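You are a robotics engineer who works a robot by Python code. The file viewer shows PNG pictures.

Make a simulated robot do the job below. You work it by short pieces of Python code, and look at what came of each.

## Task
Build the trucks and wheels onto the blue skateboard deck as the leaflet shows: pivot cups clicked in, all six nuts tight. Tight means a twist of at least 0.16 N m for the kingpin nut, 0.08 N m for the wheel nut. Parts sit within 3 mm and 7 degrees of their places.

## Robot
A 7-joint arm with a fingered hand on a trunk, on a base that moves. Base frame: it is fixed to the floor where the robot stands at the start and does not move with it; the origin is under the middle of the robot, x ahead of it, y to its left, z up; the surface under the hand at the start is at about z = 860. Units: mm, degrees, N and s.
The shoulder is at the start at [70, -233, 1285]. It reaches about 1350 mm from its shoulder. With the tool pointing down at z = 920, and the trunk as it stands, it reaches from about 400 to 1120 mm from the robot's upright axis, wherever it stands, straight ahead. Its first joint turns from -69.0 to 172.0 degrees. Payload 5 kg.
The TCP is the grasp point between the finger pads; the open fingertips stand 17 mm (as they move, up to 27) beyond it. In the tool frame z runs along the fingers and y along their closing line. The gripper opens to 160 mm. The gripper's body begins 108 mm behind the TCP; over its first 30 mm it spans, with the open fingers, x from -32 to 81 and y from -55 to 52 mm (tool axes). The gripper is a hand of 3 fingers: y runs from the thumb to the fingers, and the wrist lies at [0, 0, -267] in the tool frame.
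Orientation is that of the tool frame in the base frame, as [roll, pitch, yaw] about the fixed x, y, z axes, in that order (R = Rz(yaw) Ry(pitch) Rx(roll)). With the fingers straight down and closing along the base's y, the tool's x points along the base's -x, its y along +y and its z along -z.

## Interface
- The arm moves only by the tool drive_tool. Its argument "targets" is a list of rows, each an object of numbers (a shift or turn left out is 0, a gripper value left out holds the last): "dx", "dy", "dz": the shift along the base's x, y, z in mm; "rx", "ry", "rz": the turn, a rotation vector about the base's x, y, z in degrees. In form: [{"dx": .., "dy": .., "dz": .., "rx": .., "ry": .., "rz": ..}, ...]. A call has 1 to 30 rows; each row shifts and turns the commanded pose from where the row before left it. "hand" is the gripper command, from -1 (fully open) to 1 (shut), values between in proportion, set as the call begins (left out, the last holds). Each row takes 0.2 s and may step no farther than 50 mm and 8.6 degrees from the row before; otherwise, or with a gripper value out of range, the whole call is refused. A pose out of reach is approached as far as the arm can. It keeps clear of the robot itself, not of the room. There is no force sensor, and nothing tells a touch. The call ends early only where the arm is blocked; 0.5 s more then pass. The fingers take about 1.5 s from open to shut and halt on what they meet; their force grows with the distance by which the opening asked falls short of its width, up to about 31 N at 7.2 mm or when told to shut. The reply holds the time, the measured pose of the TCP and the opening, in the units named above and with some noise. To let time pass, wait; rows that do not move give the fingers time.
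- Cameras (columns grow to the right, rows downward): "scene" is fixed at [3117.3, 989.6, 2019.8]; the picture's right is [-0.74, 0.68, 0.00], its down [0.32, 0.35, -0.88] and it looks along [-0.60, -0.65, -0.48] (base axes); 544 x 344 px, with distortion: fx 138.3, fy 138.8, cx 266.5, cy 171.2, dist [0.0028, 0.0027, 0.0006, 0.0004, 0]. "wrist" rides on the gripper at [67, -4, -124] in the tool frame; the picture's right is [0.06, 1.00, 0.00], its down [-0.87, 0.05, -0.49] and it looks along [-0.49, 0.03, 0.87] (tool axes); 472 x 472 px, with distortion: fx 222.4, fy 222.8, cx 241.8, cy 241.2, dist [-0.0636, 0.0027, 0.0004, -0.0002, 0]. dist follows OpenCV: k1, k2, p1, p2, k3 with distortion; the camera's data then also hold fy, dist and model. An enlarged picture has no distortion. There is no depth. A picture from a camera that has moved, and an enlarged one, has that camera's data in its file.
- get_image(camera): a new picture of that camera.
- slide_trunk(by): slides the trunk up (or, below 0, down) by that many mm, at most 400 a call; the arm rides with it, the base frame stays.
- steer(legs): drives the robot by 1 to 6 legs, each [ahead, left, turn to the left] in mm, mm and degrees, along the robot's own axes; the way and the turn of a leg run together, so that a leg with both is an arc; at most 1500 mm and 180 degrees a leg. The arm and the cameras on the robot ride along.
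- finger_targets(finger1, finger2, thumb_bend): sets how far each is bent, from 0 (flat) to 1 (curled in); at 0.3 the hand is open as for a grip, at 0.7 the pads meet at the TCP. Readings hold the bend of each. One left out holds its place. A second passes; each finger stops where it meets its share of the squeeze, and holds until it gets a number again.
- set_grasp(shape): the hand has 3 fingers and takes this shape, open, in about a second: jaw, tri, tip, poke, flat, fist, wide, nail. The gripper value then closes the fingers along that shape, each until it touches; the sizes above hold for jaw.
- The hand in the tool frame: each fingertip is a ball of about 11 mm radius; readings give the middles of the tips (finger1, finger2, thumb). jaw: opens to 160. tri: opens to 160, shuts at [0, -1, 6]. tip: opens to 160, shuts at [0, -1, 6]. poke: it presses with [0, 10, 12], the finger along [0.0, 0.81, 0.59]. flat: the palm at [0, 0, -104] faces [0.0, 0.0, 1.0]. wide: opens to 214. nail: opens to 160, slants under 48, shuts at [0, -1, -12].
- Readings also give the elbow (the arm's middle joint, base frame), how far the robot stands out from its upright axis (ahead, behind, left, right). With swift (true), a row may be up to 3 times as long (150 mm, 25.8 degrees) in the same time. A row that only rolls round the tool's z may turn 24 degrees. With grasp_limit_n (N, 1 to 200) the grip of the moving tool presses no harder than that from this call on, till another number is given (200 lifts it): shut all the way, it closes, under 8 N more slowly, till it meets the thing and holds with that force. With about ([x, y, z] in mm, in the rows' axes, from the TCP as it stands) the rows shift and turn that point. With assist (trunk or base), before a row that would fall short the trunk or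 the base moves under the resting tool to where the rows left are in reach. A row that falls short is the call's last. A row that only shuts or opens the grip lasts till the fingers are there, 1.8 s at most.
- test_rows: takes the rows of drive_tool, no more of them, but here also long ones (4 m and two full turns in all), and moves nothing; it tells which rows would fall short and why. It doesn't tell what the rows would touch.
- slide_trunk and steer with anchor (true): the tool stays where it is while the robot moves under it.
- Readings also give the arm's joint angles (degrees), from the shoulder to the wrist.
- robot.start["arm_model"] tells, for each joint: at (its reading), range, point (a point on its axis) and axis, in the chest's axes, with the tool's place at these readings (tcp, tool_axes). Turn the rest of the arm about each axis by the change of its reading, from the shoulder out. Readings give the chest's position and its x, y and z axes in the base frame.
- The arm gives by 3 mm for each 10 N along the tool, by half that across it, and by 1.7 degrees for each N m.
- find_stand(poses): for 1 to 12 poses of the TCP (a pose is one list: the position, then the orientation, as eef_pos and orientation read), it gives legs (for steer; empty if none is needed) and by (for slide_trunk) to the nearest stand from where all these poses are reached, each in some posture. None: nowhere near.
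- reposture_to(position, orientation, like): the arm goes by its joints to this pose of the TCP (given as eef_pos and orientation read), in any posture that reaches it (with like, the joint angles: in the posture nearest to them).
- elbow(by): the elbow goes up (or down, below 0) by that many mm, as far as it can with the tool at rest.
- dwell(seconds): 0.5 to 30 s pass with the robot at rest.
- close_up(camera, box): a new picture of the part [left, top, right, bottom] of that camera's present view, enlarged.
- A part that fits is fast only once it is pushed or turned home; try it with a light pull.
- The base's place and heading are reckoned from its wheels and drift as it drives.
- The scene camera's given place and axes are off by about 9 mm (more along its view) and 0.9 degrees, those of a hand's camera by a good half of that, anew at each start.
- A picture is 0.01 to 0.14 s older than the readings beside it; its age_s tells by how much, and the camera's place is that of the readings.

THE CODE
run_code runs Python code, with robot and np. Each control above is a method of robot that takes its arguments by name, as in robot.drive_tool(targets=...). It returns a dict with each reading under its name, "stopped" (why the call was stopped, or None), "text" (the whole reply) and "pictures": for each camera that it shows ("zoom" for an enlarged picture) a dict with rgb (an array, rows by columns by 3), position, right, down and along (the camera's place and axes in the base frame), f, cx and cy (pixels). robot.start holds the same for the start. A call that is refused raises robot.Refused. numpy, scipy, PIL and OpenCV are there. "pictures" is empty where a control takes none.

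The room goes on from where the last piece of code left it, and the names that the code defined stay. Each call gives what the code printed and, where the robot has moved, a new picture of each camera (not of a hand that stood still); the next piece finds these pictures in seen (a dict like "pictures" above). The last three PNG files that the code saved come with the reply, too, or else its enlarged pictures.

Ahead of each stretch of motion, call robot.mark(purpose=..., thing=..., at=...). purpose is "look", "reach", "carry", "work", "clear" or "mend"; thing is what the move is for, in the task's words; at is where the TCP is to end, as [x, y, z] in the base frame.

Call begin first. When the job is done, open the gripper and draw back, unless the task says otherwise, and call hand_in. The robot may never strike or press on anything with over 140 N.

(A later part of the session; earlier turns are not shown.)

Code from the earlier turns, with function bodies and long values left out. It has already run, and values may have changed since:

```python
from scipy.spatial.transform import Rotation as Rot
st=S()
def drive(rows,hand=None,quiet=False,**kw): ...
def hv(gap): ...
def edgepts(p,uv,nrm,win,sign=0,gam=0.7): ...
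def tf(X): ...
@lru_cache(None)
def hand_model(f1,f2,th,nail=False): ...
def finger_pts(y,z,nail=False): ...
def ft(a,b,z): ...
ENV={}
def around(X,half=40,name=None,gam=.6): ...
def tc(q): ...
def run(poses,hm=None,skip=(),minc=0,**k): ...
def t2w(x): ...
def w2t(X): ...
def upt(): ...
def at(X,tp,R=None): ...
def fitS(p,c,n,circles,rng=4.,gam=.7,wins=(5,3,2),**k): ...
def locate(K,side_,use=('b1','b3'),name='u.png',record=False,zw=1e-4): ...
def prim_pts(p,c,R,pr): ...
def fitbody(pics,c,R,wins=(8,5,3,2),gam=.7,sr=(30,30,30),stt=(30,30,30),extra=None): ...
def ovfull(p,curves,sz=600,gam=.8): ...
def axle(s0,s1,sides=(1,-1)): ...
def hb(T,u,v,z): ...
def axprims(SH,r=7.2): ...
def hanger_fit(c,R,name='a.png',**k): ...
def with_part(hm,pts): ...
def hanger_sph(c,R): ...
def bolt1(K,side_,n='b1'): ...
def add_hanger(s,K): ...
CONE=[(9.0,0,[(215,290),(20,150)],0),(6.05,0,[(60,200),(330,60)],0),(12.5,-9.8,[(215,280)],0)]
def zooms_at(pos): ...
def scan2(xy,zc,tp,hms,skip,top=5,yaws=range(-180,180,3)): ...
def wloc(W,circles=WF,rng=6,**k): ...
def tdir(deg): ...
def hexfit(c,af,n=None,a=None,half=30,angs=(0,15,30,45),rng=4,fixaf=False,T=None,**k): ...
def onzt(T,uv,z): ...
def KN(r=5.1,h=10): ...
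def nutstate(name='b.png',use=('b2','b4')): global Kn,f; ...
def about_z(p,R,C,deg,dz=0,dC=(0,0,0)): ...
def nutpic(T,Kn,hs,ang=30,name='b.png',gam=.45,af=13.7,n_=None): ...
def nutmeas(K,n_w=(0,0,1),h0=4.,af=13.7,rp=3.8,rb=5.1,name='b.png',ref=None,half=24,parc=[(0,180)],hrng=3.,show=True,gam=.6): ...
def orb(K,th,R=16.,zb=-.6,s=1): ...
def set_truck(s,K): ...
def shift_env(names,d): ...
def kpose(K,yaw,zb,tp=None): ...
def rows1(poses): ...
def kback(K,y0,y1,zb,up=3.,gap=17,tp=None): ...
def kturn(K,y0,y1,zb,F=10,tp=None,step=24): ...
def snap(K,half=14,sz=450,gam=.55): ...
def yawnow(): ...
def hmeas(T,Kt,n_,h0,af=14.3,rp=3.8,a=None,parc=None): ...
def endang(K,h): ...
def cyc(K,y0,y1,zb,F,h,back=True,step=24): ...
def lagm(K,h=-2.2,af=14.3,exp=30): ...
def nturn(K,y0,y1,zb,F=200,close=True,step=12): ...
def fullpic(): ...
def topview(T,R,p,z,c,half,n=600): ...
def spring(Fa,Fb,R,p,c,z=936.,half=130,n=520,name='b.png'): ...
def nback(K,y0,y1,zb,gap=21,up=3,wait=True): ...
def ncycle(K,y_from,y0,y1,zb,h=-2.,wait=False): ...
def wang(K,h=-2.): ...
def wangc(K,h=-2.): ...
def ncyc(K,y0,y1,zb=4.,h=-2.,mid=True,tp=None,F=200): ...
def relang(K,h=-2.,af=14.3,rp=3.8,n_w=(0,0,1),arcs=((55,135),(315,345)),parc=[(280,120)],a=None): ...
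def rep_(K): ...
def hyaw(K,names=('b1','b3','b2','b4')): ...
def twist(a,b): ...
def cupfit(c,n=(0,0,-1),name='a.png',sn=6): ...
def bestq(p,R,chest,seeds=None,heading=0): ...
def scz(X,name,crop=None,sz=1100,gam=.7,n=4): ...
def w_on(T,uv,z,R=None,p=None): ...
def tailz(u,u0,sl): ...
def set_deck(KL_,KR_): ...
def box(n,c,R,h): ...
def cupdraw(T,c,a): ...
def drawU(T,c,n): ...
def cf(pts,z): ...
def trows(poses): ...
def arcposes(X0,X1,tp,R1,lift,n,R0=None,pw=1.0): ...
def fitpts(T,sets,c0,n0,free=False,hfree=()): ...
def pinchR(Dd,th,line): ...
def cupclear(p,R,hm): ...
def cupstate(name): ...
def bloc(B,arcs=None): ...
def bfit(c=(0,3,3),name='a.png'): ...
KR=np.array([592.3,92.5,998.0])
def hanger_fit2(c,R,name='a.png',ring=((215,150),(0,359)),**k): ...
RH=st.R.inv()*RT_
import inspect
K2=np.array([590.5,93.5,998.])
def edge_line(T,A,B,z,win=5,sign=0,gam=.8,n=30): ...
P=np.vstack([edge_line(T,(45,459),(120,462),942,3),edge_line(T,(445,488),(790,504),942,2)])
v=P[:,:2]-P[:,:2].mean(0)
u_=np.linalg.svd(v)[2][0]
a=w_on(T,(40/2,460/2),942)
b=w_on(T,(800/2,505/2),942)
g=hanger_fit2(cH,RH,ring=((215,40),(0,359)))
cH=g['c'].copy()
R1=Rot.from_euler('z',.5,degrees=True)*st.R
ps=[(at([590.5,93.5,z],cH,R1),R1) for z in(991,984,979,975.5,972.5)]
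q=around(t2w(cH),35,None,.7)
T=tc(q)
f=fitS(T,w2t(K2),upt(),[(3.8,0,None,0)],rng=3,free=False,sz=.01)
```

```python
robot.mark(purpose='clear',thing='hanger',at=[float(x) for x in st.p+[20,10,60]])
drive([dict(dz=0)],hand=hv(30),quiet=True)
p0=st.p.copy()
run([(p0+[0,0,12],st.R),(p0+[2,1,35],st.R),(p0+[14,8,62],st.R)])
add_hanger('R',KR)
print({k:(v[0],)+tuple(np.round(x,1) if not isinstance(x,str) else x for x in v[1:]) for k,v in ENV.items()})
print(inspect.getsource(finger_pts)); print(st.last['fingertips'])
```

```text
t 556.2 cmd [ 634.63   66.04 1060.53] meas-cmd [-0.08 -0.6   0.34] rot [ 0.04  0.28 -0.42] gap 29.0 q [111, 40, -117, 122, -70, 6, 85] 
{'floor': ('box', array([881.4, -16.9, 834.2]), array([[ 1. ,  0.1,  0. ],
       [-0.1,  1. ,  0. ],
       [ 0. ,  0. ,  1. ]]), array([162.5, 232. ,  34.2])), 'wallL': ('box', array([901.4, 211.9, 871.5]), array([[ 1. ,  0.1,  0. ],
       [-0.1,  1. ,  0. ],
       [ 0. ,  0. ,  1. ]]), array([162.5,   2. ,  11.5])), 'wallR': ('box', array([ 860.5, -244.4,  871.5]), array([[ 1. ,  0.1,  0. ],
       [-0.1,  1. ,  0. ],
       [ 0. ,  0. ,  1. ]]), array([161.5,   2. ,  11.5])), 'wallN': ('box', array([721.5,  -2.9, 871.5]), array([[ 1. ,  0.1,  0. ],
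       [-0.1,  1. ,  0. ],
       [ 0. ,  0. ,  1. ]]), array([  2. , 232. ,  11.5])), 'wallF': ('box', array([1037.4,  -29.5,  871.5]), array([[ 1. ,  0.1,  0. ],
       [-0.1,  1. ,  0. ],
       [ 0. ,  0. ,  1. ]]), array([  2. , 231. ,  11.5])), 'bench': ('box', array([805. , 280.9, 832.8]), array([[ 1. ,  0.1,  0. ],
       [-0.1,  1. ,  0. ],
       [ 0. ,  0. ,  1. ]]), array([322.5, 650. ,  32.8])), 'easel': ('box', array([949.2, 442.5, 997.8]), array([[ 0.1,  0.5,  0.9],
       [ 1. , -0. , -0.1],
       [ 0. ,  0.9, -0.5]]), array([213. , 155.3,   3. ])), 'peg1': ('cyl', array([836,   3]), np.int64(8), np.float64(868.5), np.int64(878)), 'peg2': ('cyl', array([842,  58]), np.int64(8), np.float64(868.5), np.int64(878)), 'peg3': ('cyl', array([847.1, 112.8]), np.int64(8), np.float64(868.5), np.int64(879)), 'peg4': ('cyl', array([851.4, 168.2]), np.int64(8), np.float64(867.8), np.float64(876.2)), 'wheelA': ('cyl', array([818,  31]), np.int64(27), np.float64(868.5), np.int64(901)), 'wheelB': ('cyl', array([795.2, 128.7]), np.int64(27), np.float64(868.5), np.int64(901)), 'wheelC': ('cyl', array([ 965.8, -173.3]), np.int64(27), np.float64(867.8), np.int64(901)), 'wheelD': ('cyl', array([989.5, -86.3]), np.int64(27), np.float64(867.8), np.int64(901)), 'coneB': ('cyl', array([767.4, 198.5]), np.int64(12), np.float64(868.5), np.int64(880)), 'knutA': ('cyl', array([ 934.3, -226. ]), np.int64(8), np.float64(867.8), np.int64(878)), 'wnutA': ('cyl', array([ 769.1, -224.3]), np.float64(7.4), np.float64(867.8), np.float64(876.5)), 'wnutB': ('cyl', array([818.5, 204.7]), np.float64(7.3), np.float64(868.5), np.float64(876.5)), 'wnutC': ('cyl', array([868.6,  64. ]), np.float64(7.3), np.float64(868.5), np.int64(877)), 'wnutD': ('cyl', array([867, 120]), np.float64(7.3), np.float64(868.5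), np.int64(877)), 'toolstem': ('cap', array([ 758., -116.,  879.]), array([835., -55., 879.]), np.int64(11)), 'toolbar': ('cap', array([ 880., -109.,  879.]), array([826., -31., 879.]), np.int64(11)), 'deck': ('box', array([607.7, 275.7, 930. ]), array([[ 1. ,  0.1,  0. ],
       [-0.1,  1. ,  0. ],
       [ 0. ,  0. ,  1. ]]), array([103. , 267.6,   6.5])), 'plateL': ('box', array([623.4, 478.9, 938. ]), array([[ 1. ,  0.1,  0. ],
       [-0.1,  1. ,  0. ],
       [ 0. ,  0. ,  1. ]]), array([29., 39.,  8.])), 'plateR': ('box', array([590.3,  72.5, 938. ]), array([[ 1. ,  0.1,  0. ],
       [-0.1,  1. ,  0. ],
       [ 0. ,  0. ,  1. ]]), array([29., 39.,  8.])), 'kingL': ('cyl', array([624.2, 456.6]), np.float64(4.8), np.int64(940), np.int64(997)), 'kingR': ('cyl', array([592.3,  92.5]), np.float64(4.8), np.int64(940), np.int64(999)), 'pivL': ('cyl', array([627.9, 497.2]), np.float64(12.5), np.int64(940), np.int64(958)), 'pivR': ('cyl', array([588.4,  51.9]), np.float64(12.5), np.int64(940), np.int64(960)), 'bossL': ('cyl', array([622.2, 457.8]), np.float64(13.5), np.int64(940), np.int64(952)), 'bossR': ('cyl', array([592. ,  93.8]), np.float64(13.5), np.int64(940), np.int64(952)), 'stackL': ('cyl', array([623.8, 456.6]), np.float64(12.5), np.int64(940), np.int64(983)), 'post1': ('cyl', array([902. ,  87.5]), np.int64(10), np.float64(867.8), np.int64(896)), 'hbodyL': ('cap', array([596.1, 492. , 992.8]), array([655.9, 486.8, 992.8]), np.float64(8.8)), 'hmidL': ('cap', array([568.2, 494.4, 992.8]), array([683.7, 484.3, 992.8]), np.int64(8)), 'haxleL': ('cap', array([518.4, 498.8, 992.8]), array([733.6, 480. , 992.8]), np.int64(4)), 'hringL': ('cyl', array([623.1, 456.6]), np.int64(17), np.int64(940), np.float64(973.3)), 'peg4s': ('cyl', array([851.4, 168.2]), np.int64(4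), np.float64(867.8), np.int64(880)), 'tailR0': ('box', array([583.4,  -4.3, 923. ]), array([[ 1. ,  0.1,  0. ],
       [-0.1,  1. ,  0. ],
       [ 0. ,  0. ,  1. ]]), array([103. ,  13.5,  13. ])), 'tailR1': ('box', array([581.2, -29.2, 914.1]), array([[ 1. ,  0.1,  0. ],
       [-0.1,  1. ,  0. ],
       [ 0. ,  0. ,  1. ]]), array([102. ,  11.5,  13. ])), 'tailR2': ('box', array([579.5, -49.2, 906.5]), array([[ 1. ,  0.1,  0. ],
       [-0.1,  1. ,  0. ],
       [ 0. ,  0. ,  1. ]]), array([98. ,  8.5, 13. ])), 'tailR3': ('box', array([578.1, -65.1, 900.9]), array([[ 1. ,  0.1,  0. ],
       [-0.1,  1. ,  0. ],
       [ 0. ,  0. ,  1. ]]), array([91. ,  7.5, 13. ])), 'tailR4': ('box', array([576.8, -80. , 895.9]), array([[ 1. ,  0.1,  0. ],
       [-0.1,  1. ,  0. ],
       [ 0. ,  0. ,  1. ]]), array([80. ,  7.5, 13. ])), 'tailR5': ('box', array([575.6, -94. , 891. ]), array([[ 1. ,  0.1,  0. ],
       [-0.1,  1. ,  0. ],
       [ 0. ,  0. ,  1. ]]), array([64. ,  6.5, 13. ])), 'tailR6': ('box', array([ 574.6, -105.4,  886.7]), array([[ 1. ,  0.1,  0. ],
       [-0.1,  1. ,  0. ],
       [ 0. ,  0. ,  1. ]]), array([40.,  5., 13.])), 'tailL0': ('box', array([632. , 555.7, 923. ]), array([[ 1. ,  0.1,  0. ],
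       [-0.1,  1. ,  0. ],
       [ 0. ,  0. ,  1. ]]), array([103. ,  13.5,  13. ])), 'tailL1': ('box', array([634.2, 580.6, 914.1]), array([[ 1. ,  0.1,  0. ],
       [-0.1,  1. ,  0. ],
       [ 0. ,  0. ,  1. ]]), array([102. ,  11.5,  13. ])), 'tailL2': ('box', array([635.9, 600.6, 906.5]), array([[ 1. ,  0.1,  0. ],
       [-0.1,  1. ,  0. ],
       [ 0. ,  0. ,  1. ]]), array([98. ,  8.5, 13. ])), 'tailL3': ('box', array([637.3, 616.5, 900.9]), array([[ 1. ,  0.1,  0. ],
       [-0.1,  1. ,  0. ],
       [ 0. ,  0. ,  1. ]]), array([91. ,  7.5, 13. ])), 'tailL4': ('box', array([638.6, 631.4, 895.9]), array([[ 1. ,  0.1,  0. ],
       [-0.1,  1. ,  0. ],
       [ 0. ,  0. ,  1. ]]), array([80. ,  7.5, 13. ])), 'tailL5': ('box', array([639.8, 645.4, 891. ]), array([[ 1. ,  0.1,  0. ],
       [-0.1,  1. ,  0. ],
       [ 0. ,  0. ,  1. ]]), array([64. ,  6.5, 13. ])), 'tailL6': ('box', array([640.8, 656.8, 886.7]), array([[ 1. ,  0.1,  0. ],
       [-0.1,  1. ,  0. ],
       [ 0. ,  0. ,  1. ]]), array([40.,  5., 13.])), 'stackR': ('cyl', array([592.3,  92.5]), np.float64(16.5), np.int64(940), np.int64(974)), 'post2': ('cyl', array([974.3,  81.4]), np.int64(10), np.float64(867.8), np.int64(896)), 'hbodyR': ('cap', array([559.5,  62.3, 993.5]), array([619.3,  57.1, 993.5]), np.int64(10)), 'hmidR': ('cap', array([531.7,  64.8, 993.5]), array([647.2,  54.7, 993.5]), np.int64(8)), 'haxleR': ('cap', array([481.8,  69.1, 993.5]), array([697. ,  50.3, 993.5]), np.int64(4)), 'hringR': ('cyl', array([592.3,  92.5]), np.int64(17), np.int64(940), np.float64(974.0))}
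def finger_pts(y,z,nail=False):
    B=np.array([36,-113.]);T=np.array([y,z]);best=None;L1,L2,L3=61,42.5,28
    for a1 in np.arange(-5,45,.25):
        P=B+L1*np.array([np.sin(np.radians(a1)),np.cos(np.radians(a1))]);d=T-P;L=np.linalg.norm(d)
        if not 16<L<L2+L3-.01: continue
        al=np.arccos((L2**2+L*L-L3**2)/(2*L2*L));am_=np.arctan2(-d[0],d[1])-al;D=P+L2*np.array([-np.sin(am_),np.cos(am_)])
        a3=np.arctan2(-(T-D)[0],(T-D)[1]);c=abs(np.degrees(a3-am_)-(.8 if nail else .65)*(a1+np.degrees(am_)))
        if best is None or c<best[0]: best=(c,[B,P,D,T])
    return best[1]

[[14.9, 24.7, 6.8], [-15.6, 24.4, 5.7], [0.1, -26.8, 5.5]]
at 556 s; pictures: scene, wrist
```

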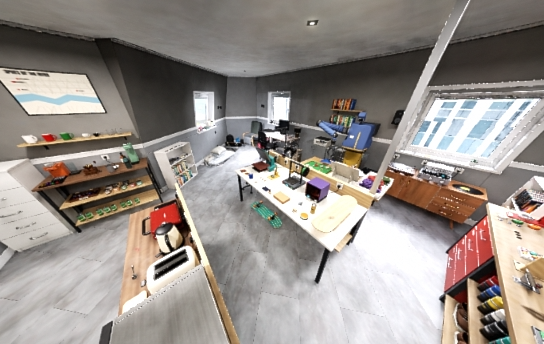

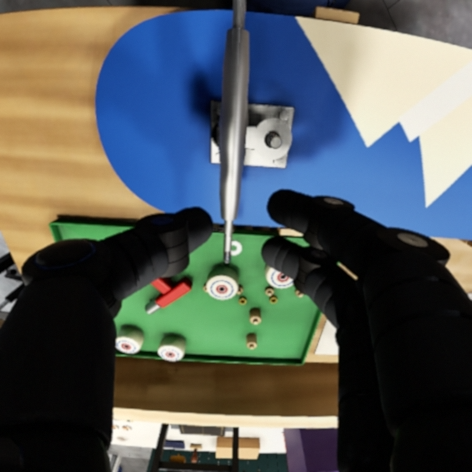

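```python
for n in ['hmO','hmN','hmN24','hmN0','hmW','hmJ24','hmJ30','hmJc','hmJo','hmPc','hmPo','hm52','hm17']:
    h=globals()[n];print(n,[np.round(h[1][i,:3],1).tolist() for i in(26,53,80)])
for i,(p,R,r) in enumerate(st.log):
    if 120<r['clock']<330 and p[2]<875: print(i,r['clock'],np.round(p,1),np.round(R.as_euler('xyz',degrees=True)),r['finger_gap'],r['fingertips'])
print(CONE)
```

```text
hmO [[15.0, 90.0, 5.6], [-15.0, 90.0, 5.6], [0.0, -92.0, 4.8]]
hmN [[15.0, 28.5, -12.3], [-15.0, 28.5, -12.3], [0.0, -29.5, -12.3]]
hmN24 [[15.0, 23.0, -12.2], [-15.0, 23.0, -12.2], [0.0, -24.5, -13.0]]
hmN0 [[15.0, 10.0, -12.2], [-15.0, 10.0, -12.2], [0.0, -16.0, -13.3]]
hmW [[15.0, 15.0, -11.0], [-15.0, 15.0, -11.0], [0.0, -21.5, -13.0]]
hmJ24 [[15.0, 23.5, 7.0], [-15.0, 23.5, 7.0], [0.0, -24.5, 6.0]]
hmJ30 [[15.0, 26.0, 6.0], [-15.0, 26.0, 6.0], [0.0, -27.0, 4.5]]
hmJc [[15.0, 4.0, 4.5], [-15.0, 13.0, 5.8], [0.0, -14.0, 4.5]]
hmJo [[15.0, 19.0, 6.0], [-15.0, 19.0, 6.0], [0.0, -20.0, 5.0]]
hmPc [[15.0, 4.0, -12.4], [-15.0, 13.0, -12.4], [0.0, -14.5, -13.3]]
hmPo [[15.0, 18.0, -12.4], [-15.0, 18.0, -12.4], [0.0, -19.0, -13.3]]
hm52 [[15.0, 36.0, 6.0], [-15.0, 36.0, 6.0], [0.0, -38.5, 5.0]]
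hm17 [[15.0, 19.5, 6.0], [-15.0, 19.5, 6.0], [0.0, -19.5, 5.0]]
73 157.8 [ 777.6 -176.2  873.7] [180.  -0. 122.] 34.9 [[15.2, 28.4, -12.7], [-15.2, 27.5, -11.1], [-0.7, -30.2, -13.4]]
74 159.9 [ 777.6 -176.2  873.7] [180.  -0. 122.] 0.0 [[15.8, 5.9, -12.2], [-15.7, 6.1, -12.0], [0.3, -10.9, -13.9]]
76 163.0 [ 777.7 -176.2  866. ] [180.  -0. 122.] 34.1 [[15.2, 29.2, -12.0], [-14.7, 28.0, -12.2], [-0.4, -30.2, -12.9]]
77 164.5 [ 777.7 -176.2  866. ] [180.  -0. 122.] 13.3 [[15.0, 15.1, -11.7], [-15.0, 15.1, -12.3], [0.2, -21.0, -12.7]]
90 189.5 [757.3  11.2 866. ] [-180.    0.   15.] 24.2 [[14.7, 23.5, -11.9], [-14.6, 22.6, -12.4], [-0.5, -23.5, -12.8]]
91 191.0 [757.3  11.2 866. ] [-180.    0.   15.] 1.3 [[14.5, 9.2, -12.7], [-14.8, 11.0, -11.9], [0.1, -13.8, -13.0]]
[(9.0, 0, [(215, 290), (20, 150)], 0), (6.05, 0, [(60, 200), (330, 60)], 0), (12.5, -9.8, [(215, 280)], 0)]
at 556 s; pictures: none, as the robot has not moved
```

```python
for i,(p,R,r) in enumerate(st.log):
    if 200<r['clock']<300: print(i,r['clock'],np.round(p,1),np.round(R.as_euler('xyz',degrees=True)),r['finger_gap'],r['fingertips'])
C0=np.array([767.4,198.5,878.3])
for gp in (35,31,28):
    hm=hand_model((gp/2+11,-12.3),(gp/2+11,-12.3),(gp/2+12,-13),True)
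    print(gp,scan2(C0[:2],869,np.array([0,-.6,0]),[hm],['coneB'],top=14))
```

```text
96 201.7 [633.4 466.1 997.2] [-174.   -3.  -73.] 0.1 [[15.9, 3.5, -13.2], [-14.9, 4.5, -12.7], [-0.2, -9.1, -13.9]]
97 211.0 [ 633.4  466.1 1007.2] [-174.   -3.  -73.] 35.8 [[15.0, 28.8, -10.7], [-15.3, 28.4, -11.6], [0.5, -30.7, -12.5]]
98 214.3 [ 635.5  547.5 1026.1] [180.   0. 175.] 108.5 [[14.8, 65.4, 5.8], [-15.9, 65.1, 6.2], [-0.4, -67.0, 4.8]]
99 216.0 [ 649.4  527.2 1001.5] [180.   0. 175.] 108.1 [[14.8, 65.4, 5.8], [-15.9, 65.1, 6.2], [-0.6, -62.3, 5.0]]
100 216.9 [ 647.   522.2 1001.5] [180.   0. 175.] 111.5 [[14.8, 65.4, 5.8], [-15.9, 65.1, 6.2], [0.2, -71.4, 4.6]]
101 221.0 [ 633.6  514.7 1001.5] [180.   0. 175.] 110.3 [[14.8, 65.4, 5.8], [-15.9, 65.1, 6.2], [0.4, -69.1, 4.4]]
102 221.7 [ 629.8  517.9 1001.5] [180.   0. 175.] 110.0 [[14.8, 65.4, 5.8], [-15.9, 65.1, 6.2], [0.2, -69.0, 5.2]]
103 222.2 [ 626.8  519.1 1001.5] [180.   0. 175.] 109.7 [[14.8, 65.4, 5.8], [-15.9, 65.1, 6.2], [0.3, -68.4, 4.8]]
104 223.0 [ 623.8  520.8 1001.5] [180.   0. 175.] 109.6 [[14.8, 65.4, 5.8], [-15.9, 65.1, 6.2], [0.3, -68.4, 4.8]]
105 228.1 [ 633.3  516.4 1009.7] [180.   0. 175.] 111.1 [[14.8, 65.4, 5.8], [-15.9, 65.1, 6.2], [0.1, -73.0, 4.5]]
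106 229.1 [ 633.3  506.4 1029.7] [180.   0. 175.] 109.1 [[14.8, 65.4, 5.8], [-15.9, 65.1, 6.2], [-0.1, -67.0, 5.0]]
107 233.8 [ 628.1  450.2 1023.6] [-180.    0.  -55.] 13.7 [[15.4, 18.7, 6.0], [-14.5, 18.7, 6.1], [-0.5, -18.7, 5.4]]
108 234.7 [ 628.6  451.3 1007.1] [180.   0. -54.] 13.7 [[15.4, 18.7, 6.0], [-14.5, 18.7, 6.1], [-0.5, -18.7, 5.4]]
109 235.6 [ 628.6  451.3 1007.1] [180.   0. -54.] 3.9 [[15.4, 9.0, 5.7], [-15.1, 14.0, 6.9], [-0.3, -15.9, 5.1]]
110 236.8 [ 619.2  452.5 1007.1] [-180.    0. -132.] 2.8 [[14.7, 3.9, 3.4], [-15.1, 14.0, 6.9], [0.1, -13.5, 4.6]]
111 239.2 [ 631.6  454.9 1007.8] [-180.    0.  -18.] 17.8 [[15.3, 18.4, 6.0], [-15.0, 18.6, 6.2], [-0.4, -19.3, 4.4]]
112 241.6 [ 619.6  452.1 1006.9] [-180.    0. -128.] 2.8 [[14.7, 3.6, 3.8], [-13.8, 13.3, 6.8], [-0.2, -11.7, 4.9]]
113 244.1 [ 631.6  454.9 1007.8] [-180.    0.  -18.] 16.9 [[15.1, 19.2, 6.3], [-15.1, 18.5, 6.0], [0.2, -19.9, 5.0]]
114 246.2 [ 619.6  452.1 1006.9] [ 180.    0. -128.] 4.6 [[15.4, 7.9, 5.2], [-14.4, 14.0, 5.9], [0.3, -12.9, 3.4]]
115 248.6 [ 631.6  454.9 1007.8] [-180.    0.  -18.] 17.6 [[15.0, 18.9, 6.3], [-15.2, 19.2, 5.4], [-0.1, -19.9, 4.2]]
116 250.8 [ 619.6  452.1 1006.9] [ 180.    0. -128.] 3.7 [[14.6, 7.2, 3.7], [-14.7, 12.9, 6.8], [0.3, -10.8, 3.0]]
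117 253.1 [ 631.6  454.9 1007.5] [-180.    0.  -18.] 17.2 [[15.3, 19.1, 6.0], [-15.0, 18.9, 5.7], [-0.1, -20.0, 4.7]]
118 255.4 [ 619.7  452.  1006.3] [-180.    0. -127.] 2.1 [[15.1, 7.2, 4.8], [-14.5, 15.0, 5.5], [-0.4, -12.6, 4.6]]
119 257.9 [ 631.5  454.8 1006.9] [-180.    0.  -19.] 15.6 [[15.0, 19.0, 6.8], [-15.4, 18.8, 6.1], [-0.2, -19.2, 5.3]]
120 260.1 [ 619.7  452.  1006. ] [-180.    0. -127.] 5.0 [[14.7, 6.4, 5.1], [-15.1, 13.1, 4.1], [0.1, -12.1, 3.4]]
121 262.4 [ 631.5  454.8 1006.6] [-180.    0.  -19.] 16.5 [[15.5, 18.8, 6.6], [-14.9, 19.1, 6.1], [-0.5, -20.1, 4.6]]
122 264.6 [ 619.7  452.  1005.7] [-180.    0. -127.] 4.4 [[14.4, 7.7, 4.7], [-15.4, 12.7, 6.0], [-0.4, -12.0, 4.1]]
123 266.9 [ 631.5  454.8 1006.3] [-180.    0.  -19.] 16.1 [[15.1, 17.8, 6.8], [-15.4, 19.0, 7.4], [-1.0, -19.3, 5.0]]
124 269.1 [ 619.7  452.  1005.4] [-180.    0. -127.] 2.7 [[15.5, 4.7, 4.0], [-15.6, 13.8, 6.0], [-0.4, -11.9, 3.9]]
125 271.6 [ 631.5  454.8 1006. ] [-180.    0.  -19.] 17.4 [[14.6, 18.8, 6.2], [-15.2, 19.7, 7.3], [-0.4, -20.6, 3.6]]
126 273.8 [ 619.6  451.7 1005. ] [ 180.    0. -124.] 1.1 [[14.8, 4.0, 4.5], [-14.6, 13.8, 7.0], [0.2, -13.1, 5.3]]
127 276.2 [ 631.   454.3 1005.6] [-180.    0.  -22.] 16.3 [[16.0, 19.1, 5.4], [-15.1, 18.8, 6.2], [0.0, -18.7, 5.0]]
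128 278.4 [ 619.6  451.7 1004.7] [ 180.    0. -124.] 2.3 [[14.9, 4.6, 3.6], [-15.2, 13.9, 6.6], [-0.6, -12.1, 4.2]]
129 280.9 [ 631.   454.3 1005.3] [-180.    0.  -22.] 16.8 [[15.2, 19.3, 5.7], [-15.5, 20.2, 5.9], [-0.2, -19.4, 4.4]]
130 283.1 [ 619.6  451.7 1004.4] [ 180.    0. -124.] 4.9 [[15.3, 4.2, 4.3], [-15.0, 13.1, 6.9], [-0.1, -13.7, 3.4]]
131 285.4 [ 631.   454.3 1005. ] [-180.    0.  -22.] 16.1 [[15.2, 19.8, 6.6], [-15.2, 19.1, 6.3], [-0.3, -18.6, 3.9]]
132 287.6 [ 619.6  451.7 1004.1] [ 180.    0. -124.] 3.5 [[14.9, 4.7, 3.8], [-15.1, 13.5, 7.4], [-0.5, -13.1, 3.9]]
133 290.2 [ 631.   454.3 1004.7] [-180.    0.  -22.] 17.0 [[14.6, 18.9, 5.5], [-15.1, 18.7, 5.6], [0.2, -20.8, 4.5]]
134 292.1 [ 619.6  451.7 1003.9] [ 180.    0. -124.] 5.2 [[15.3, 3.8, 2.9], [-15.5, 13.3, 6.2], [-0.2, -12.4, 4.1]]
135 294.6 [ 631.   454.3 1004.5] [-180.    0.  -22.] 17.5 [[14.4, 17.9, 5.7], [-15.3, 17.8, 5.4], [0.3, -18.5, 3.9]]
136 296.6 [ 619.6  451.7 1003.7] [ 180.    0. -124.] 5.5 [[14.3, 4.6, 3.5], [-15.8, 12.7, 6.2], [0.4, -12.9, 2.4]]
137 298.9 [ 631.   454.3 1004.3] [-180.    0.  -22.] 17.8 [[14.7, 18.7, 7.3], [-15.1, 19.3, 5.9], [0.2, -19.9, 4.2]]
35 [(-7.9, -45, 'wallN', 'th2'), (-8.5, -42, 'wallL', 'f22'), (-8.5, -48, 'wallN', 'th2'), (-8.9, -39, 'wallL', 'f22'), (-9.2, -6, 'wallL', 'f22'), (-9.3, -51, 'wallN', 'th2'), (-9.4, -54, 'wallN', 'th2'), (-9.5, -3, 'wallL', 'f12'), (-9.7, 165, 'wheelB', 'f11'), (-9.9, 162, 'wallL', 'th2'), (-10.0, -36, 'wallL', 'f22'), (-10.1, -9, 'wallL', 'f22'), (-10.1, -33, 'wallL', 'f22'), (-10.1, -57, 'wallN', 'th2')]
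31 [(-7.7, -42, 'wallL', 'f22'), (-7.7, -45, 'wallL', 'f12'), (-8.1, -48, 'wallN', 'th2'), (-8.5, -51, 'wallL', 'f12'), (-8.8, -39, 'wallL', 'f22'), (-9.0, -36, 'wallL', 'f22'), (-9.3, -54, 'wallN', 'th2'), (-9.6, -57, 'wallL', 'f12'), (-10.1, -33, 'wallL', 'f22'), (-10.2, -30, 'wallL', 'f22'), (-10.2, -60, 'wallL', 'f12'), (-10.5, -27, 'wallL', 'f22'), (-11.2, -6, 'wallL', 'f22'), (-11.5, -3, 'wallL', 'f12')]
28 [(-8.5, -39, 'wallL', 'f12'), (-8.6, -42, 'wallL', 'f12'), (-8.8, -45, 'wallL', 'f12'), (-9.0, -36, 'wallL', 'f22'), (-9.1, -48, 'wallL', 'f12'), (-9.2, -33, 'wallL', 'f22'), (-9.5, -51, 'wallL', 'f12'), (-10.0, -54, 'wallL', 'f12'), (-10.2, -30, 'wallL', 'f22'), (-10.3, -27, 'wallL', 'f22'), (-10.4, -24, 'wallL', 'f22'), (-10.5, -57, 'wallL', 'f12'), (-10.9, 150, 'wallL', 'th2'), (-11.1, -60, 'wallL', 'f12')]
at 556 s; pictures: none, as the robot has not moved
```

```python
for i,(p,R,r) in enumerate(st.log[:97]):
    if i>55: print(i,r['clock'],np.round(p,1),np.round(R.as_euler('xyz',degrees=True)),r['finger_gap'],r['fingertips'])
print(np.round(finger_pts(29.5,-12.3,True),1),np.round(finger_pts(21,-13,True),1),np.round(finger_pts(35,-12.3,True),1))
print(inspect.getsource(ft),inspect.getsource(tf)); print(tf(C0))
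```

```text
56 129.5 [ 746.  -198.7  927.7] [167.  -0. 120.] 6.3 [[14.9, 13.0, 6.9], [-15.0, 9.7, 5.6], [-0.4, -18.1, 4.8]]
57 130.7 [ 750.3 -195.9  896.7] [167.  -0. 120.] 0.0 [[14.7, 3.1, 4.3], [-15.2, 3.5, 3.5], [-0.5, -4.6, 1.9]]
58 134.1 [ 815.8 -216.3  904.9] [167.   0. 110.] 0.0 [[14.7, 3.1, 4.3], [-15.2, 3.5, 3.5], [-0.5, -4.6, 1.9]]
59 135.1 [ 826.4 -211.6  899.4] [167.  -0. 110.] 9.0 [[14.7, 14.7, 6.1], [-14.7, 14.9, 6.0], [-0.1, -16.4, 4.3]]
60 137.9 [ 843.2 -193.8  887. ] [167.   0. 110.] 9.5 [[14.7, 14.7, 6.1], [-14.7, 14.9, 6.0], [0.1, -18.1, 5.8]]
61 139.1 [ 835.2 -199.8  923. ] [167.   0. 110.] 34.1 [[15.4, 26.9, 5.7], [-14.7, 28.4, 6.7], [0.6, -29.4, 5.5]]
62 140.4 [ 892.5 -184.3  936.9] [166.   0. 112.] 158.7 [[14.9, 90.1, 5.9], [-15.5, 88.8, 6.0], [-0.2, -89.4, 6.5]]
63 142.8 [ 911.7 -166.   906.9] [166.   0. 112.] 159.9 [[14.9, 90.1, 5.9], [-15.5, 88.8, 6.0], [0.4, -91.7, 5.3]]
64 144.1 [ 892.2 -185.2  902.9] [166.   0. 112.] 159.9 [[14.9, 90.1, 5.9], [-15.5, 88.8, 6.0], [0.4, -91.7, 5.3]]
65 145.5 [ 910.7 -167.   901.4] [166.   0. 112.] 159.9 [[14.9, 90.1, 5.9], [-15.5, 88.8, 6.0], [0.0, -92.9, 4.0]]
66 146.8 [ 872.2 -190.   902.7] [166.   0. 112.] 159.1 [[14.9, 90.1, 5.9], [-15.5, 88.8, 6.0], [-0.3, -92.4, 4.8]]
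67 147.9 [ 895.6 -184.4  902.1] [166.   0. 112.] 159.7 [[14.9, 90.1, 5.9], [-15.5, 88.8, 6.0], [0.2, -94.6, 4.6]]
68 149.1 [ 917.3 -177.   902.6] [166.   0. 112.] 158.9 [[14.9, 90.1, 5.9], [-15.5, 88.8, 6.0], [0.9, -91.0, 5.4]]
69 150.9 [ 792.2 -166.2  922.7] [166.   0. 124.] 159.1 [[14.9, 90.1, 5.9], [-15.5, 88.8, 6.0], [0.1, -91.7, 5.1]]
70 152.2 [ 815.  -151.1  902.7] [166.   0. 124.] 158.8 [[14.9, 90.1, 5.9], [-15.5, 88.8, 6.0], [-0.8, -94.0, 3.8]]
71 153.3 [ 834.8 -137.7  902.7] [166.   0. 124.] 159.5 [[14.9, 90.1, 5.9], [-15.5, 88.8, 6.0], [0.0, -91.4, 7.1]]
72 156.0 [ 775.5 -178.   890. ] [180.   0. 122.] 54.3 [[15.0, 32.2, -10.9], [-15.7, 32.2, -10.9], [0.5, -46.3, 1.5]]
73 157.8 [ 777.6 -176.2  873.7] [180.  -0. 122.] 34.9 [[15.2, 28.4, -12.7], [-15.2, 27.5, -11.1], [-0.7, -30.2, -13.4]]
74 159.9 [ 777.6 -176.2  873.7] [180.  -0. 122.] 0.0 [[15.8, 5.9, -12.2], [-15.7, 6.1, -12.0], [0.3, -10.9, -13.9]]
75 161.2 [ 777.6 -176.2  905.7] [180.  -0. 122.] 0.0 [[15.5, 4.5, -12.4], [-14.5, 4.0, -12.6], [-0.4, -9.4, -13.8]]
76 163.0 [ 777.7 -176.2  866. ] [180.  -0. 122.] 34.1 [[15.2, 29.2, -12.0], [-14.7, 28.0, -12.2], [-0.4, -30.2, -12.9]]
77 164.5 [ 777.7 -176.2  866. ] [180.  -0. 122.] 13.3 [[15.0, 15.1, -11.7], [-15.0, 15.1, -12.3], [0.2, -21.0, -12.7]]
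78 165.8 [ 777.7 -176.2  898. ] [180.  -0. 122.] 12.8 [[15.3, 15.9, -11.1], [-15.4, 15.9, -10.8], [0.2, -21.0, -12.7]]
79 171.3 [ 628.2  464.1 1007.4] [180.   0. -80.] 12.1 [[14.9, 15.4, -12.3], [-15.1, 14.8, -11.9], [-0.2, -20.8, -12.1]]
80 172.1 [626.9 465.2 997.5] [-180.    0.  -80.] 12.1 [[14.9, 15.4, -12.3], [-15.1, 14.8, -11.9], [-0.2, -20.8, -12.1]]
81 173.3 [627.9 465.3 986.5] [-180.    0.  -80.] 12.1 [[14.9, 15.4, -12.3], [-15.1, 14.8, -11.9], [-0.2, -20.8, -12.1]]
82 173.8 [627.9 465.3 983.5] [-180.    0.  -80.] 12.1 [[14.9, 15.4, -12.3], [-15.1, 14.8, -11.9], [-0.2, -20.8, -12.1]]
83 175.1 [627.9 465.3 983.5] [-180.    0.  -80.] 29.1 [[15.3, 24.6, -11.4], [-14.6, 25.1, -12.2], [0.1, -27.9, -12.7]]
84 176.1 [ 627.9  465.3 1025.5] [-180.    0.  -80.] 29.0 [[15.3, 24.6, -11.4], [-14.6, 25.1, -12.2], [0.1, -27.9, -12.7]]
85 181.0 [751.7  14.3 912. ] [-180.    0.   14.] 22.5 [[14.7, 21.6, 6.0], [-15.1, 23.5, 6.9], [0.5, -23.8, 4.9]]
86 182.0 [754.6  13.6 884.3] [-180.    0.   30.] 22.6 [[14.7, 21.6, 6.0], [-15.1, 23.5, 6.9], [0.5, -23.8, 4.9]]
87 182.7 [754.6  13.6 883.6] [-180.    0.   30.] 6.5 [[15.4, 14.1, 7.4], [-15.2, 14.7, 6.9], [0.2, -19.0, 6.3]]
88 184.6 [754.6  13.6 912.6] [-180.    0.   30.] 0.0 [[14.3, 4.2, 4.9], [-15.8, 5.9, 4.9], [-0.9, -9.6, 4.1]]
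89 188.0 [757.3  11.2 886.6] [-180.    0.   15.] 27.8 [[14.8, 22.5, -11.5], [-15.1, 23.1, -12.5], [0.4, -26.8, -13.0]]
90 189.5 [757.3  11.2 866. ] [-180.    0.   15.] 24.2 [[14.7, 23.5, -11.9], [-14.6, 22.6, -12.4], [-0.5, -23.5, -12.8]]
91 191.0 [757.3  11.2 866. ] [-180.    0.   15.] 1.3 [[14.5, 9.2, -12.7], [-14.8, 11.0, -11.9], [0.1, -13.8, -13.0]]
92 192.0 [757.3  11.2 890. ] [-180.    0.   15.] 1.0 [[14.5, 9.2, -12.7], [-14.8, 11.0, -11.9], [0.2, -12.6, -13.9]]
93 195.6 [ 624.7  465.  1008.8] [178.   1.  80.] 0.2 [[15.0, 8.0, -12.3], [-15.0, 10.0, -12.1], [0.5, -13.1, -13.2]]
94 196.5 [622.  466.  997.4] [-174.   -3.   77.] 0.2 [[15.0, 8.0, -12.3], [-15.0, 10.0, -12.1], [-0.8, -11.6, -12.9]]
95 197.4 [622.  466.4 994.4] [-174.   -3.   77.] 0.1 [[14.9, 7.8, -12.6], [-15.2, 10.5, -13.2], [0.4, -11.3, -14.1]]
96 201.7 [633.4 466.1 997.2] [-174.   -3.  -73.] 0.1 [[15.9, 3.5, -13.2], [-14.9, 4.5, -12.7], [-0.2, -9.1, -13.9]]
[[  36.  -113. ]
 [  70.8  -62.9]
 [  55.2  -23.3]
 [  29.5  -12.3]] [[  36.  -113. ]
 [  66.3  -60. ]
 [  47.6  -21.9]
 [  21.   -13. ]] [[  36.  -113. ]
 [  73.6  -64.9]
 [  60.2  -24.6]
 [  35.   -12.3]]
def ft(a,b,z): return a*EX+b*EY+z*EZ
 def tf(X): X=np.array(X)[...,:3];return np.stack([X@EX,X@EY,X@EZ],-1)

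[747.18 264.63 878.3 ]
at 556 s; pictures: none, as the robot has not moved
```

```python
for i,(p,R,r) in enumerate(st.log):
    if 22<i<58 or r['clock']>395: print(i,r['clock'],np.round(p,1),np.round(R.as_euler('xyz',degrees=True)).astype(int),r['finger_gap'],r['fingertips'])
for y in (15,20,26,35,50,65,90): print(np.round(finger_pts(y,5.5),1).tolist())
```

```text
6  -82] 15.8 [[14.9, 19.1, 6.2], [-14.8, 17.7, 6.3], [0.4, -18.0, 4.3]]
217 451.9 [585.6  63.4 967.9] [-176  -16  -82] 15.8 [[14.9, 19.1, 6.2], [-14.8, 17.7, 6.3], [0.4, -18.0, 4.3]]
218 453.5 [585.6  63.4 968.2] [-176  -16  -82] 35.2 [[14.9, 26.6, 6.2], [-15.0, 27.2, 5.6], [0.0, -29.5, 4.2]]
219 455.4 [559.2  51.4 965.2] [180   0 -88] 35.1 [[14.9, 26.6, 6.2], [-15.3, 28.3, 6.3], [-0.3, -26.3, 4.2]]
220 456.8 [587.4  52.8 984.7] [180   0 -88] 35.1 [[14.9, 26.6, 6.2], [-15.3, 28.3, 6.3], [0.2, -28.3, 4.4]]
221 462.3 [587.5  52.3 961.3] [180   0 -88] 30.5 [[15.2, 25.7, -11.2], [-15.1, 26.3, -11.5], [-0.2, -26.8, -13.1]]
222 463.1 [587.6  51.8 954.7] [180   0 -88] 30.5 [[15.2, 25.7, -11.2], [-15.1, 26.3, -11.5], [-0.2, -26.8, -13.1]]
223 464.8 [587.6  51.8 954.7] [180   0 -88] 3.4 [[15.0, 9.6, -10.7], [-14.4, 11.0, -11.4], [0.1, -18.5, -11.8]]
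224 465.6 [587.6  51.8 958.7] [180   0 -88] 2.9 [[15.0, 9.6, -10.7], [-14.4, 11.0, -11.4], [0.1, -18.5, -11.8]]
225 466.8 [587.6  51.8 958.7] [180   0 -88] 25.7 [[15.1, 24.7, -12.2], [-14.8, 24.9, -12.2], [0.1, -26.6, -12.6]]
226 467.5 [587.9  51.9 955.9] [180   0 -88] 25.7 [[15.1, 24.7, -12.2], [-14.8, 24.9, -12.2], [0.1, -26.6, -12.6]]
227 469.0 [587.9  51.9 955.9] [180   0 -88] 5.1 [[15.2, 10.1, -11.9], [-15.3, 11.1, -12.2], [-0.3, -19.1, -13.0]]
228 469.9 [587.9  51.9 970.9] [180   0 -88] 3.2 [[14.9, 9.4, -11.1], [-15.1, 11.3, -11.2], [0.1, -17.9, -13.1]]
229 470.8 [587.9  51.9 955.9] [180   0 -88] 3.2 [[15.0, 10.2, -12.0], [-15.1, 11.3, -11.2], [-0.9, -17.7, -11.8]]
230 472.3 [587.9  51.9 961.9] [180   0 -88] 10.2 [[14.1, 17.7, -11.0], [-15.1, 16.2, -10.2], [0.2, -17.9, -13.3]]
231 473.4 [587.9  51.9 961.9] [180   0 -88] 0.0 [[14.9, 4.2, -15.3], [-14.9, 3.7, -13.5], [0.3, -4.8, -16.2]]
232 479.8 [587.9  51.9 946.5] [180   0 -88] 0.0 [[14.9, 4.2, -15.3], [-15.5, 4.0, -14.4], [-0.4, -4.1, -16.4]]
233 480.7 [587.9  51.9 941. ] [180   0 -88] 0.0 [[15.0, 3.7, -15.4], [-15.3, 3.3, -15.3], [-1.0, -3.7, -17.4]]
234 481.6 [587.9  51.9 959. ] [180   0 -88] 0.0 [[14.5, 3.5, -12.9], [-15.4, 3.6, -13.0], [-0.2, -4.8, -14.9]]
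235 483.8 [587.9  51.9 959. ] [180   0 -88] 21.9 [[14.0, 21.2, -11.7], [-14.9, 22.1, -11.8], [1.1, -24.1, -13.0]]
236 484.5 [587.9  52.2 955. ] [180   0 -88] 22.5 [[14.0, 21.2, -11.7], [-14.9, 22.1, -11.8], [1.1, -24.1, -13.0]]
237 486.0 [587.9  52.2 955. ] [180   0 -88] 5.3 [[15.0, 10.3, -11.9], [-15.1, 11.9, -10.2], [-0.1, -19.0, -12.3]]
238 486.3 [587.9  52.2 956.3] [180   0 -88] 5.0 [[14.5, 9.0, -12.1], [-15.1, 11.9, -10.2], [-0.1, -19.0, -12.3]]
239 487.0 [587.9  52.2 957.5] [180   0 -88] 2.6 [[14.5, 9.0, -12.1], [-14.9, 8.9, -11.7], [0.2, -15.7, -14.0]]
240 487.8 [587.9  52.2 957.5] [180   0 -88] 14.5 [[14.9, 18.1, -11.0], [-15.0, 18.6, -12.6], [0.3, -20.0, -12.6]]
241 488.2 [587.6  52.  954.2] [180   0 -88] 14.3 [[14.9, 18.1, -11.0], [-15.0, 18.6, -12.6], [0.3, -20.0, -12.6]]
242 489.4 [587.6  52.  954.2] [180   0 -88] 3.6 [[15.1, 8.8, -11.0], [-15.2, 12.0, -11.5], [-0.3, -18.6, -13.5]]
243 490.3 [587.6  52.  958.2] [180   0 -88] 1.7 [[15.0, 7.3, -12.6], [-14.8, 9.3, -12.5], [-0.2, -16.3, -13.1]]
244 493.3 [ 854.7 -204.5  891.9] [-180    0  -95] 33.5 [[14.8, 28.2, -11.5], [-15.3, 29.3, -12.5], [-0.1, -29.6, -13.4]]
245 494.6 [ 855.3 -205.5  866.2] [-180    0  -95] 33.5 [[14.8, 28.2, -11.5], [-15.3, 29.3, -12.5], [-0.1, -29.6, -13.4]]
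246 496.1 [ 855.3 -205.5  866.2] [-180    0  -95] 12.8 [[14.8, 16.4, -11.8], [-15.3, 16.2, -12.2], [0.3, -20.2, -12.8]]
247 497.2 [ 855.3 -205.5  892.2] [-180    0  -95] 12.9 [[14.8, 16.4, -11.8], [-15.3, 16.2, -12.2], [0.3, -20.2, -12.8]]
248 501.0 [ 592.    93.9 1005.8] [-180    0  -95] 12.6 [[14.8, 16.4, -11.8], [-15.3, 16.2, -12.2], [0.3, -20.2, -12.8]]
249 502.1 [592.2  93.5 997. ] [-180    0  -95] 12.6 [[14.8, 16.4, -11.8], [-15.3, 16.2, -12.2], [0.3, -20.2, -12.8]]
250 502.7 [592.2  92.7 989. ] [-180    0  -95] 12.6 [[14.8, 16.4, -11.8], [-15.3, 16.2, -12.2], [0.3, -20.2, -12.8]]
251 503.9 [592.2  92.7 956. ] [-180    0  -95] 12.6 [[14.8, 16.4, -11.8], [-15.3, 16.2, -12.2], [0.3, -20.2, -12.8]]
252 504.8 [592.2  92.7 954.5] [-180    0  -95] 22.8 [[15.3, 23.1, -12.1], [-14.8, 22.9, -12.2], [0.8, -26.1, -13.3]]
253 505.9 [ 592.2   92.7 1012.5] [-180    0  -95] 27.7 [[14.9, 26.1, -11.8], [-15.2, 25.2, -12.6], [-0.3, -27.1, -12.2]]
254 510.5 [ 908.9 -233.9  934.4] [166   0 -92] 159.8 [[15.3, 90.2, 6.1], [-15.2, 91.2, 6.4], [0.3, -91.8, 5.2]]
255 512.3 [ 874.2 -214.4  916.6] [166   0 -92] 159.8 [[15.3, 90.2, 6.1], [-15.2, 91.2, 6.4], [0.3, -91.8, 5.2]]
256 513.8 [ 908.8 -234.2  912.5] [166   0 -92] 159.8 [[15.3, 90.2, 6.1], [-15.2, 91.2, 6.4], [0.3, -93.0, 4.7]]
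257 515.3 [ 892.3 -224.8  913. ] [166   0 -92] 159.8 [[15.3, 90.2, 6.1], [-15.2, 91.2, 6.4], [-0.7, -92.2, 3.4]]
258 517.0 [ 915.4 -280.5  903.9] [-178    0  -62] 159.7 [[15.3, 90.2, 6.1], [-15.2, 91.2, 6.4], [-0.1, -91.5, 4.8]]
259 519.1 [ 896.4 -270.1  889.4] [-178    0  -62] 159.4 [[15.3, 90.2, 6.1], [-15.2, 91.2, 6.4], [-0.7, -94.5, 3.6]]
260 520.9 [ 924.4 -285.4  902.9] [177   0 -62] 159.3 [[15.3, 90.2, 6.1], [-15.2, 91.2, 6.4], [0.3, -92.4, 5.2]]
261 523.1 [ 904.8 -272.   889.9] [177   0 -62] 159.5 [[15.3, 90.2, 6.1], [-15.2, 91.2, 6.4], [0.3, -92.4, 5.2]]
262 525.8 [ 876.4 -262.9  906.7] [-178    0  -62] 159.6 [[15.3, 90.2, 6.1], [-15.2, 91.2, 6.4], [0.3, -92.4, 5.2]]
263 528.3 [ 946.4 -221.2  899.2] [ 180    0 -120] 50.9 [[15.3, 36.1, 6.8], [-14.7, 35.7, 6.7], [0.2, -38.3, 5.0]]
264 529.8 [ 931.4 -211.4  886.4] [-180    0 -120] 52.0 [[15.3, 36.1, 6.8], [-14.7, 35.7, 6.7], [0.2, -38.3, 5.0]]
265 530.5 [ 937.  -206.   886.3] [-180    0 -120] 52.0 [[15.3, 36.1, 6.8], [-14.7, 35.7, 6.7], [0.2, -38.3, 5.0]]
266 531.7 [ 937.  -206.   886.3] [-180    0 -120] 11.6 [[15.2, 16.0, 6.7], [-14.8, 16.2, 7.0], [-0.4, -18.4, 5.5]]
267 532.8 [ 937.  -206.   924.3] [-180    0 -120] 11.2 [[15.2, 16.0, 6.7], [-14.8, 16.2, 7.0], [-0.4, -18.4, 5.5]]
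268 535.9 [ 594.8   93.  1027.2] [-180    0  -95] 11.2 [[15.2, 16.0, 6.7], [-14.8, 16.2, 7.0], [-0.4, -18.4, 5.5]]
269 536.8 [ 594.2   92.7 1018. ] [-177   -1  -95] 11.2 [[15.2, 16.0, 6.7], [-14.8, 16.2, 7.0], [-0.4, -18.4, 5.5]]
270 537.7 [ 594.6   93.8 1004. ] [-177   -1  -95] 11.2 [[15.2, 16.0, 6.7], [-14.8, 16.2, 7.0], [-0.4, -18.4, 5.5]]
271 538.9 [594.6  93.8 973. ] [-177   -1  -95] 11.2 [[15.2, 16.0, 6.7], [-14.8, 16.2, 7.0], [-0.4, -18.4, 5.5]]
272 539.8 [594.6  93.8 972. ] [-177   -1  -95] 24.0 [[15.0, 23.1, 5.5], [-15.0, 23.2, 6.3], [-0.2, -24.6, 4.0]]
273 541.0 [ 594.6   93.8 1020. ] [-177   -1  -95] 32.6 [[15.2, 26.9, 5.6], [-14.6, 27.3, 6.7], [0.2, -29.0, 4.7]]
274 543.9 [1010.5  110.8  951.3] [-180    0  -95] 32.6 [[14.6, 28.3, 6.1], [-14.6, 27.3, 6.7], [0.2, -29.5, 5.0]]
275 545.0 [1009.5  111.5  920. ] [-180    0  -95] 32.6 [[14.6, 28.3, 6.1], [-14.6, 27.3, 6.7], [0.2, -29.5, 5.0]]
276 546.5 [1009.5  111.5  920. ] [-180    0  -95] 12.3 [[15.1, 17.0, 6.3], [-15.1, 16.1, 5.5], [0.5, -17.2, 5.0]]
277 547.6 [1009.5  111.5  960. ] [-180    0  -95] 12.3 [[15.1, 17.0, 6.3], [-15.1, 16.1, 5.5], [0.5, -17.2, 5.0]]
278 551.4 [ 622.4   56.6 1036.6] [180   0 175] 12.2 [[15.1, 17.0, 6.3], [-15.1, 16.1, 5.5], [0.5, -17.2, 5.0]]
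279 552.4 [ 619.6   57.6 1023.6] [180   0 175] 12.1 [[15.1, 17.0, 6.3], [-15.1, 16.1, 5.5], [0.5, -17.5, 5.0]]
280 553.9 [620.6  58.  998.5] [180   0 176] 12.1 [[15.1, 17.0, 6.3], [-15.1, 16.1, 5.5], [0.5, -17.5, 5.0]]
281 555.1 [620.6  58.  998.5] [180   0 176] 28.8 [[14.9, 24.7, 6.8], [-15.6, 24.4, 5.7], [0.1, -26.8, 5.5]]
282 556.2 [ 634.6   66.  1060.5] [180   0 176] 29.0 [[14.9, 24.7, 6.8], [-15.6, 24.4, 5.7], [0.1, -26.8, 5.5]]
[[36.0, -113.0], [50.5, -53.7], [34.9, -14.2], [15.0, 5.5]]
[[36.0, -113.0], [53.8, -54.7], [39.4, -14.7], [20.0, 5.5]]
[[36.0, -113.0], [57.4, -55.9], [44.8, -15.3], [26.0, 5.5]]
[[36.0, -113.0], [62.0, -57.8], [52.4, -16.4], [35.0, 5.5]]
[[36.0, -113.0], [68.1, -61.1], [63.8, -18.8], [50.0, 5.5]]
[[36.0, -113.0], [71.6, -63.5], [73.9, -21.1], [65.0, 5.5]]
[[36.0, -113.0], [68.8, -61.6], [83.8, -21.8], [90.0, 5.5]]
at 556 s; pictures: none, as the robot has not moved
```

```python
for i,(p,R,r) in enumerate(st.log):
    if 14<i<58: print(i,r['clock'],np.round(p,1),np.round(R.as_euler('xyz',degrees=True)).astype(int),r['finger_gap'],r['fingertips'])
```

```text
15 49.3 [ 878.7 -216.   898. ] [-180    0 -114] 11.6 [[15.3, 14.5, -10.5], [-14.1, 14.6, -11.2], [0.3, -21.3, -13.0]]
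16 54.0 [ 627.8  465.2 1014.6] [-180    0  -95] 11.7 [[15.3, 14.5, -10.5], [-14.1, 14.6, -11.2], [0.3, -21.3, -13.0]]
17 54.7 [626.7 464.2 998.1] [-180    0  -95] 11.7 [[15.3, 14.5, -10.5], [-14.1, 14.6, -11.2], [0.3, -21.3, -13.0]]
18 56.5 [627.  464.  968.1] [-180    0  -95] 11.8 [[14.8, 13.9, -12.4], [-14.1, 14.6, -11.2], [0.3, -21.3, -13.0]]
19 57.4 [627.  464.  955.1] [-180    0  -95] 12.0 [[14.8, 13.9, -12.4], [-14.1, 14.6, -11.2], [0.3, -21.3, -13.0]]
20 58.7 [627.  464.  955.1] [-180    0  -95] 33.3 [[13.9, 27.6, -11.4], [-15.3, 27.2, -12.4], [-0.6, -29.0, -12.7]]
21 59.8 [ 627.   464.  1017.1] [-180    0  -95] 33.8 [[13.9, 27.6, -11.4], [-14.7, 28.2, -12.3], [-0.6, -29.0, -12.7]]
22 64.8 [933.3 -53.3 928.5] [-180    0  -20] 28.2 [[14.5, 24.5, 6.3], [-14.5, 23.8, 6.0], [-0.4, -25.4, 3.4]]
23 66.3 [936.3 -52.4 887.6] [-180    0  -20] 28.2 [[14.5, 24.5, 6.3], [-14.5, 23.8, 6.0], [-0.4, -25.4, 3.4]]
24 66.6 [935.7 -53.2 886.4] [-180    0  -20] 28.2 [[14.5, 24.5, 6.3], [-14.5, 23.8, 6.0], [-0.4, -25.4, 3.4]]
25 67.7 [935.7 -53.2 886.4] [-180    0  -20] 17.8 [[15.5, 13.8, 5.6], [-15.2, 19.6, 6.3], [-0.1, -21.6, 4.7]]
26 69.2 [935.7 -53.2 946.4] [-180    0  -20] 13.6 [[14.4, 12.5, 4.7], [-15.4, 19.2, 7.4], [0.1, -17.7, 3.9]]
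27 73.3 [ 631.2  462.6 1026.1] [178   1 -95] 13.2 [[14.4, 12.2, 4.5], [-14.5, 19.3, 6.2], [0.1, -17.7, 3.9]]
28 74.2 [ 630.9  462.8 1016.5] [179  -2 -95] 13.2 [[14.4, 12.2, 4.5], [-14.5, 19.3, 6.2], [0.1, -17.7, 3.9]]
29 76.4 [630.9 461.9 971.5] [179  -2 -95] 13.3 [[14.4, 12.2, 4.5], [-14.0, 18.1, 5.8], [0.1, -17.7, 3.9]]
30 76.7 [630.9 461.9 970. ] [179  -2 -95] 13.3 [[14.4, 12.2, 4.5], [-14.0, 18.1, 5.8], [0.1, -17.7, 3.9]]
31 77.8 [630.9 461.9 970. ] [179  -2 -95] 35.5 [[15.0, 28.7, 6.1], [-15.5, 29.0, 6.5], [-0.3, -27.6, 4.4]]
32 79.0 [ 630.9  461.9 1028. ] [179  -2 -95] 34.4 [[15.1, 27.8, 7.1], [-15.5, 29.0, 6.5], [0.3, -28.9, 3.7]]
33 84.6 [932.2  62.  976.5] [180   0  85] 34.4 [[15.1, 27.8, 7.1], [-15.5, 29.0, 6.5], [0.3, -28.9, 3.7]]
34 85.7 [933.5  64.  921.5] [180   0  85] 34.4 [[15.1, 27.8, 7.1], [-15.5, 29.0, 6.5], [0.3, -28.9, 3.7]]
35 87.0 [933.5  64.  921.5] [180   0  85] 12.0 [[15.5, 15.7, 7.3], [-14.5, 17.3, 5.4], [-0.1, -18.2, 4.9]]
36 88.5 [933.5  64.  961.5] [180   0  85] 12.5 [[14.7, 16.6, 6.1], [-14.5, 15.2, 5.5], [0.0, -17.3, 3.6]]
37 92.6 [ 651.7  494.7 1041.2] [180   0 175] 12.4 [[14.7, 16.6, 6.1], [-14.5, 15.2, 5.5], [0.0, -17.3, 3.6]]
38 94.8 [651.7 494.3 999.2] [180   0 175] 12.4 [[14.7, 16.6, 6.1], [-14.5, 15.2, 5.5], [0.0, -17.3, 3.6]]
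39 95.8 [651.7 494.3 992.2] [180   0 175] 12.7 [[14.7, 16.6, 6.1], [-14.5, 15.2, 5.5], [0.0, -17.3, 3.6]]
40 96.2 [651.7 494.3 996.2] [180   0 175] 12.6 [[14.7, 16.6, 6.1], [-14.5, 15.2, 5.5], [0.0, -17.3, 3.6]]
41 97.4 [651.7 494.3 996.2] [180   0 175] 33.9 [[15.2, 28.2, 7.0], [-14.9, 27.9, 6.3], [-0.2, -28.1, 5.1]]
42 98.4 [ 651.7  494.3 1046.2] [180   0 175] 33.9 [[15.2, 28.2, 7.0], [-14.9, 27.9, 6.3], [-0.2, -28.1, 5.1]]
43 102.7 [ 916.6 -104.3  917.5] [180   0 173] 22.5 [[14.9, 21.9, 6.8], [-15.8, 22.3, 6.0], [-0.2, -23.8, 5.0]]
44 103.7 [ 915.8 -103.9  887.3] [180   0 173] 22.5 [[14.9, 21.9, 6.8], [-15.8, 22.3, 6.0], [-0.2, -23.8, 5.0]]
45 105.2 [ 915.8 -103.9  887.3] [180   0 173] 2.2 [[15.1, 7.9, 5.7], [-14.2, 14.0, 5.4], [-0.3, -12.4, 4.4]]
46 106.5 [ 915.8 -103.9  927.3] [180   0 173] 0.1 [[15.4, 6.2, 5.4], [-14.9, 6.8, 4.4], [0.4, -6.2, 3.3]]
47 108.5 [ 915.8 -101.9  907.3] [180   0 170] 104.1 [[14.8, 57.2, 5.8], [-14.5, 56.2, 6.4], [0.5, -67.0, 4.8]]
48 111.5 [ 915.7 -102.4  869. ] [180   0 170] 35.0 [[14.5, 28.0, -12.3], [-14.6, 27.7, -11.8], [0.2, -28.7, -13.0]]
49 113.2 [ 915.7 -102.4  869. ] [180   0 170] 8.5 [[15.0, 12.7, -12.3], [-14.9, 12.6, -11.8], [-0.4, -18.9, -13.7]]
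50 114.5 [ 915.7 -102.4  897. ] [180   0 170] 7.8 [[15.0, 12.7, -12.3], [-14.9, 12.6, -11.8], [0.2, -18.6, -13.4]]
51 118.8 [ 627.2  465.6 1011.6] [-180    1  -82] 7.8 [[15.5, 11.4, -12.5], [-15.2, 12.4, -11.8], [0.2, -18.6, -13.4]]
52 119.4 [ 628.   464.8 1000.2] [179   0 -80] 7.8 [[15.5, 11.4, -12.5], [-15.2, 12.4, -11.8], [0.2, -18.6, -13.4]]
53 121.1 [627.2 465.2 987.2] [179   0 -80] 2.9 [[15.0, 8.6, -13.0], [-14.6, 9.5, -12.7], [-0.1, -13.9, -13.5]]
54 122.1 [627.2 465.2 987.2] [179   0 -80] 20.8 [[14.6, 21.2, -11.2], [-14.3, 21.8, -11.8], [0.1, -22.8, -12.6]]
55 123.0 [ 627.2  465.2 1027.2] [179   0 -80] 31.2 [[14.7, 27.1, -12.3], [-15.2, 27.2, -11.8], [0.4, -28.0, -12.6]]
56 129.5 [ 746.  -198.7  927.7] [167   0 120] 6.3 [[14.9, 13.0, 6.9], [-15.0, 9.7, 5.6], [-0.4, -18.1, 4.8]]
57 130.7 [ 750.3 -195.9  896.7] [167   0 120] 0.0 [[14.7, 3.1, 4.3], [-15.2, 3.5, 3.5], [-0.5, -4.6, 1.9]]
at 556 s; pictures: none, as the robot has not moved
```

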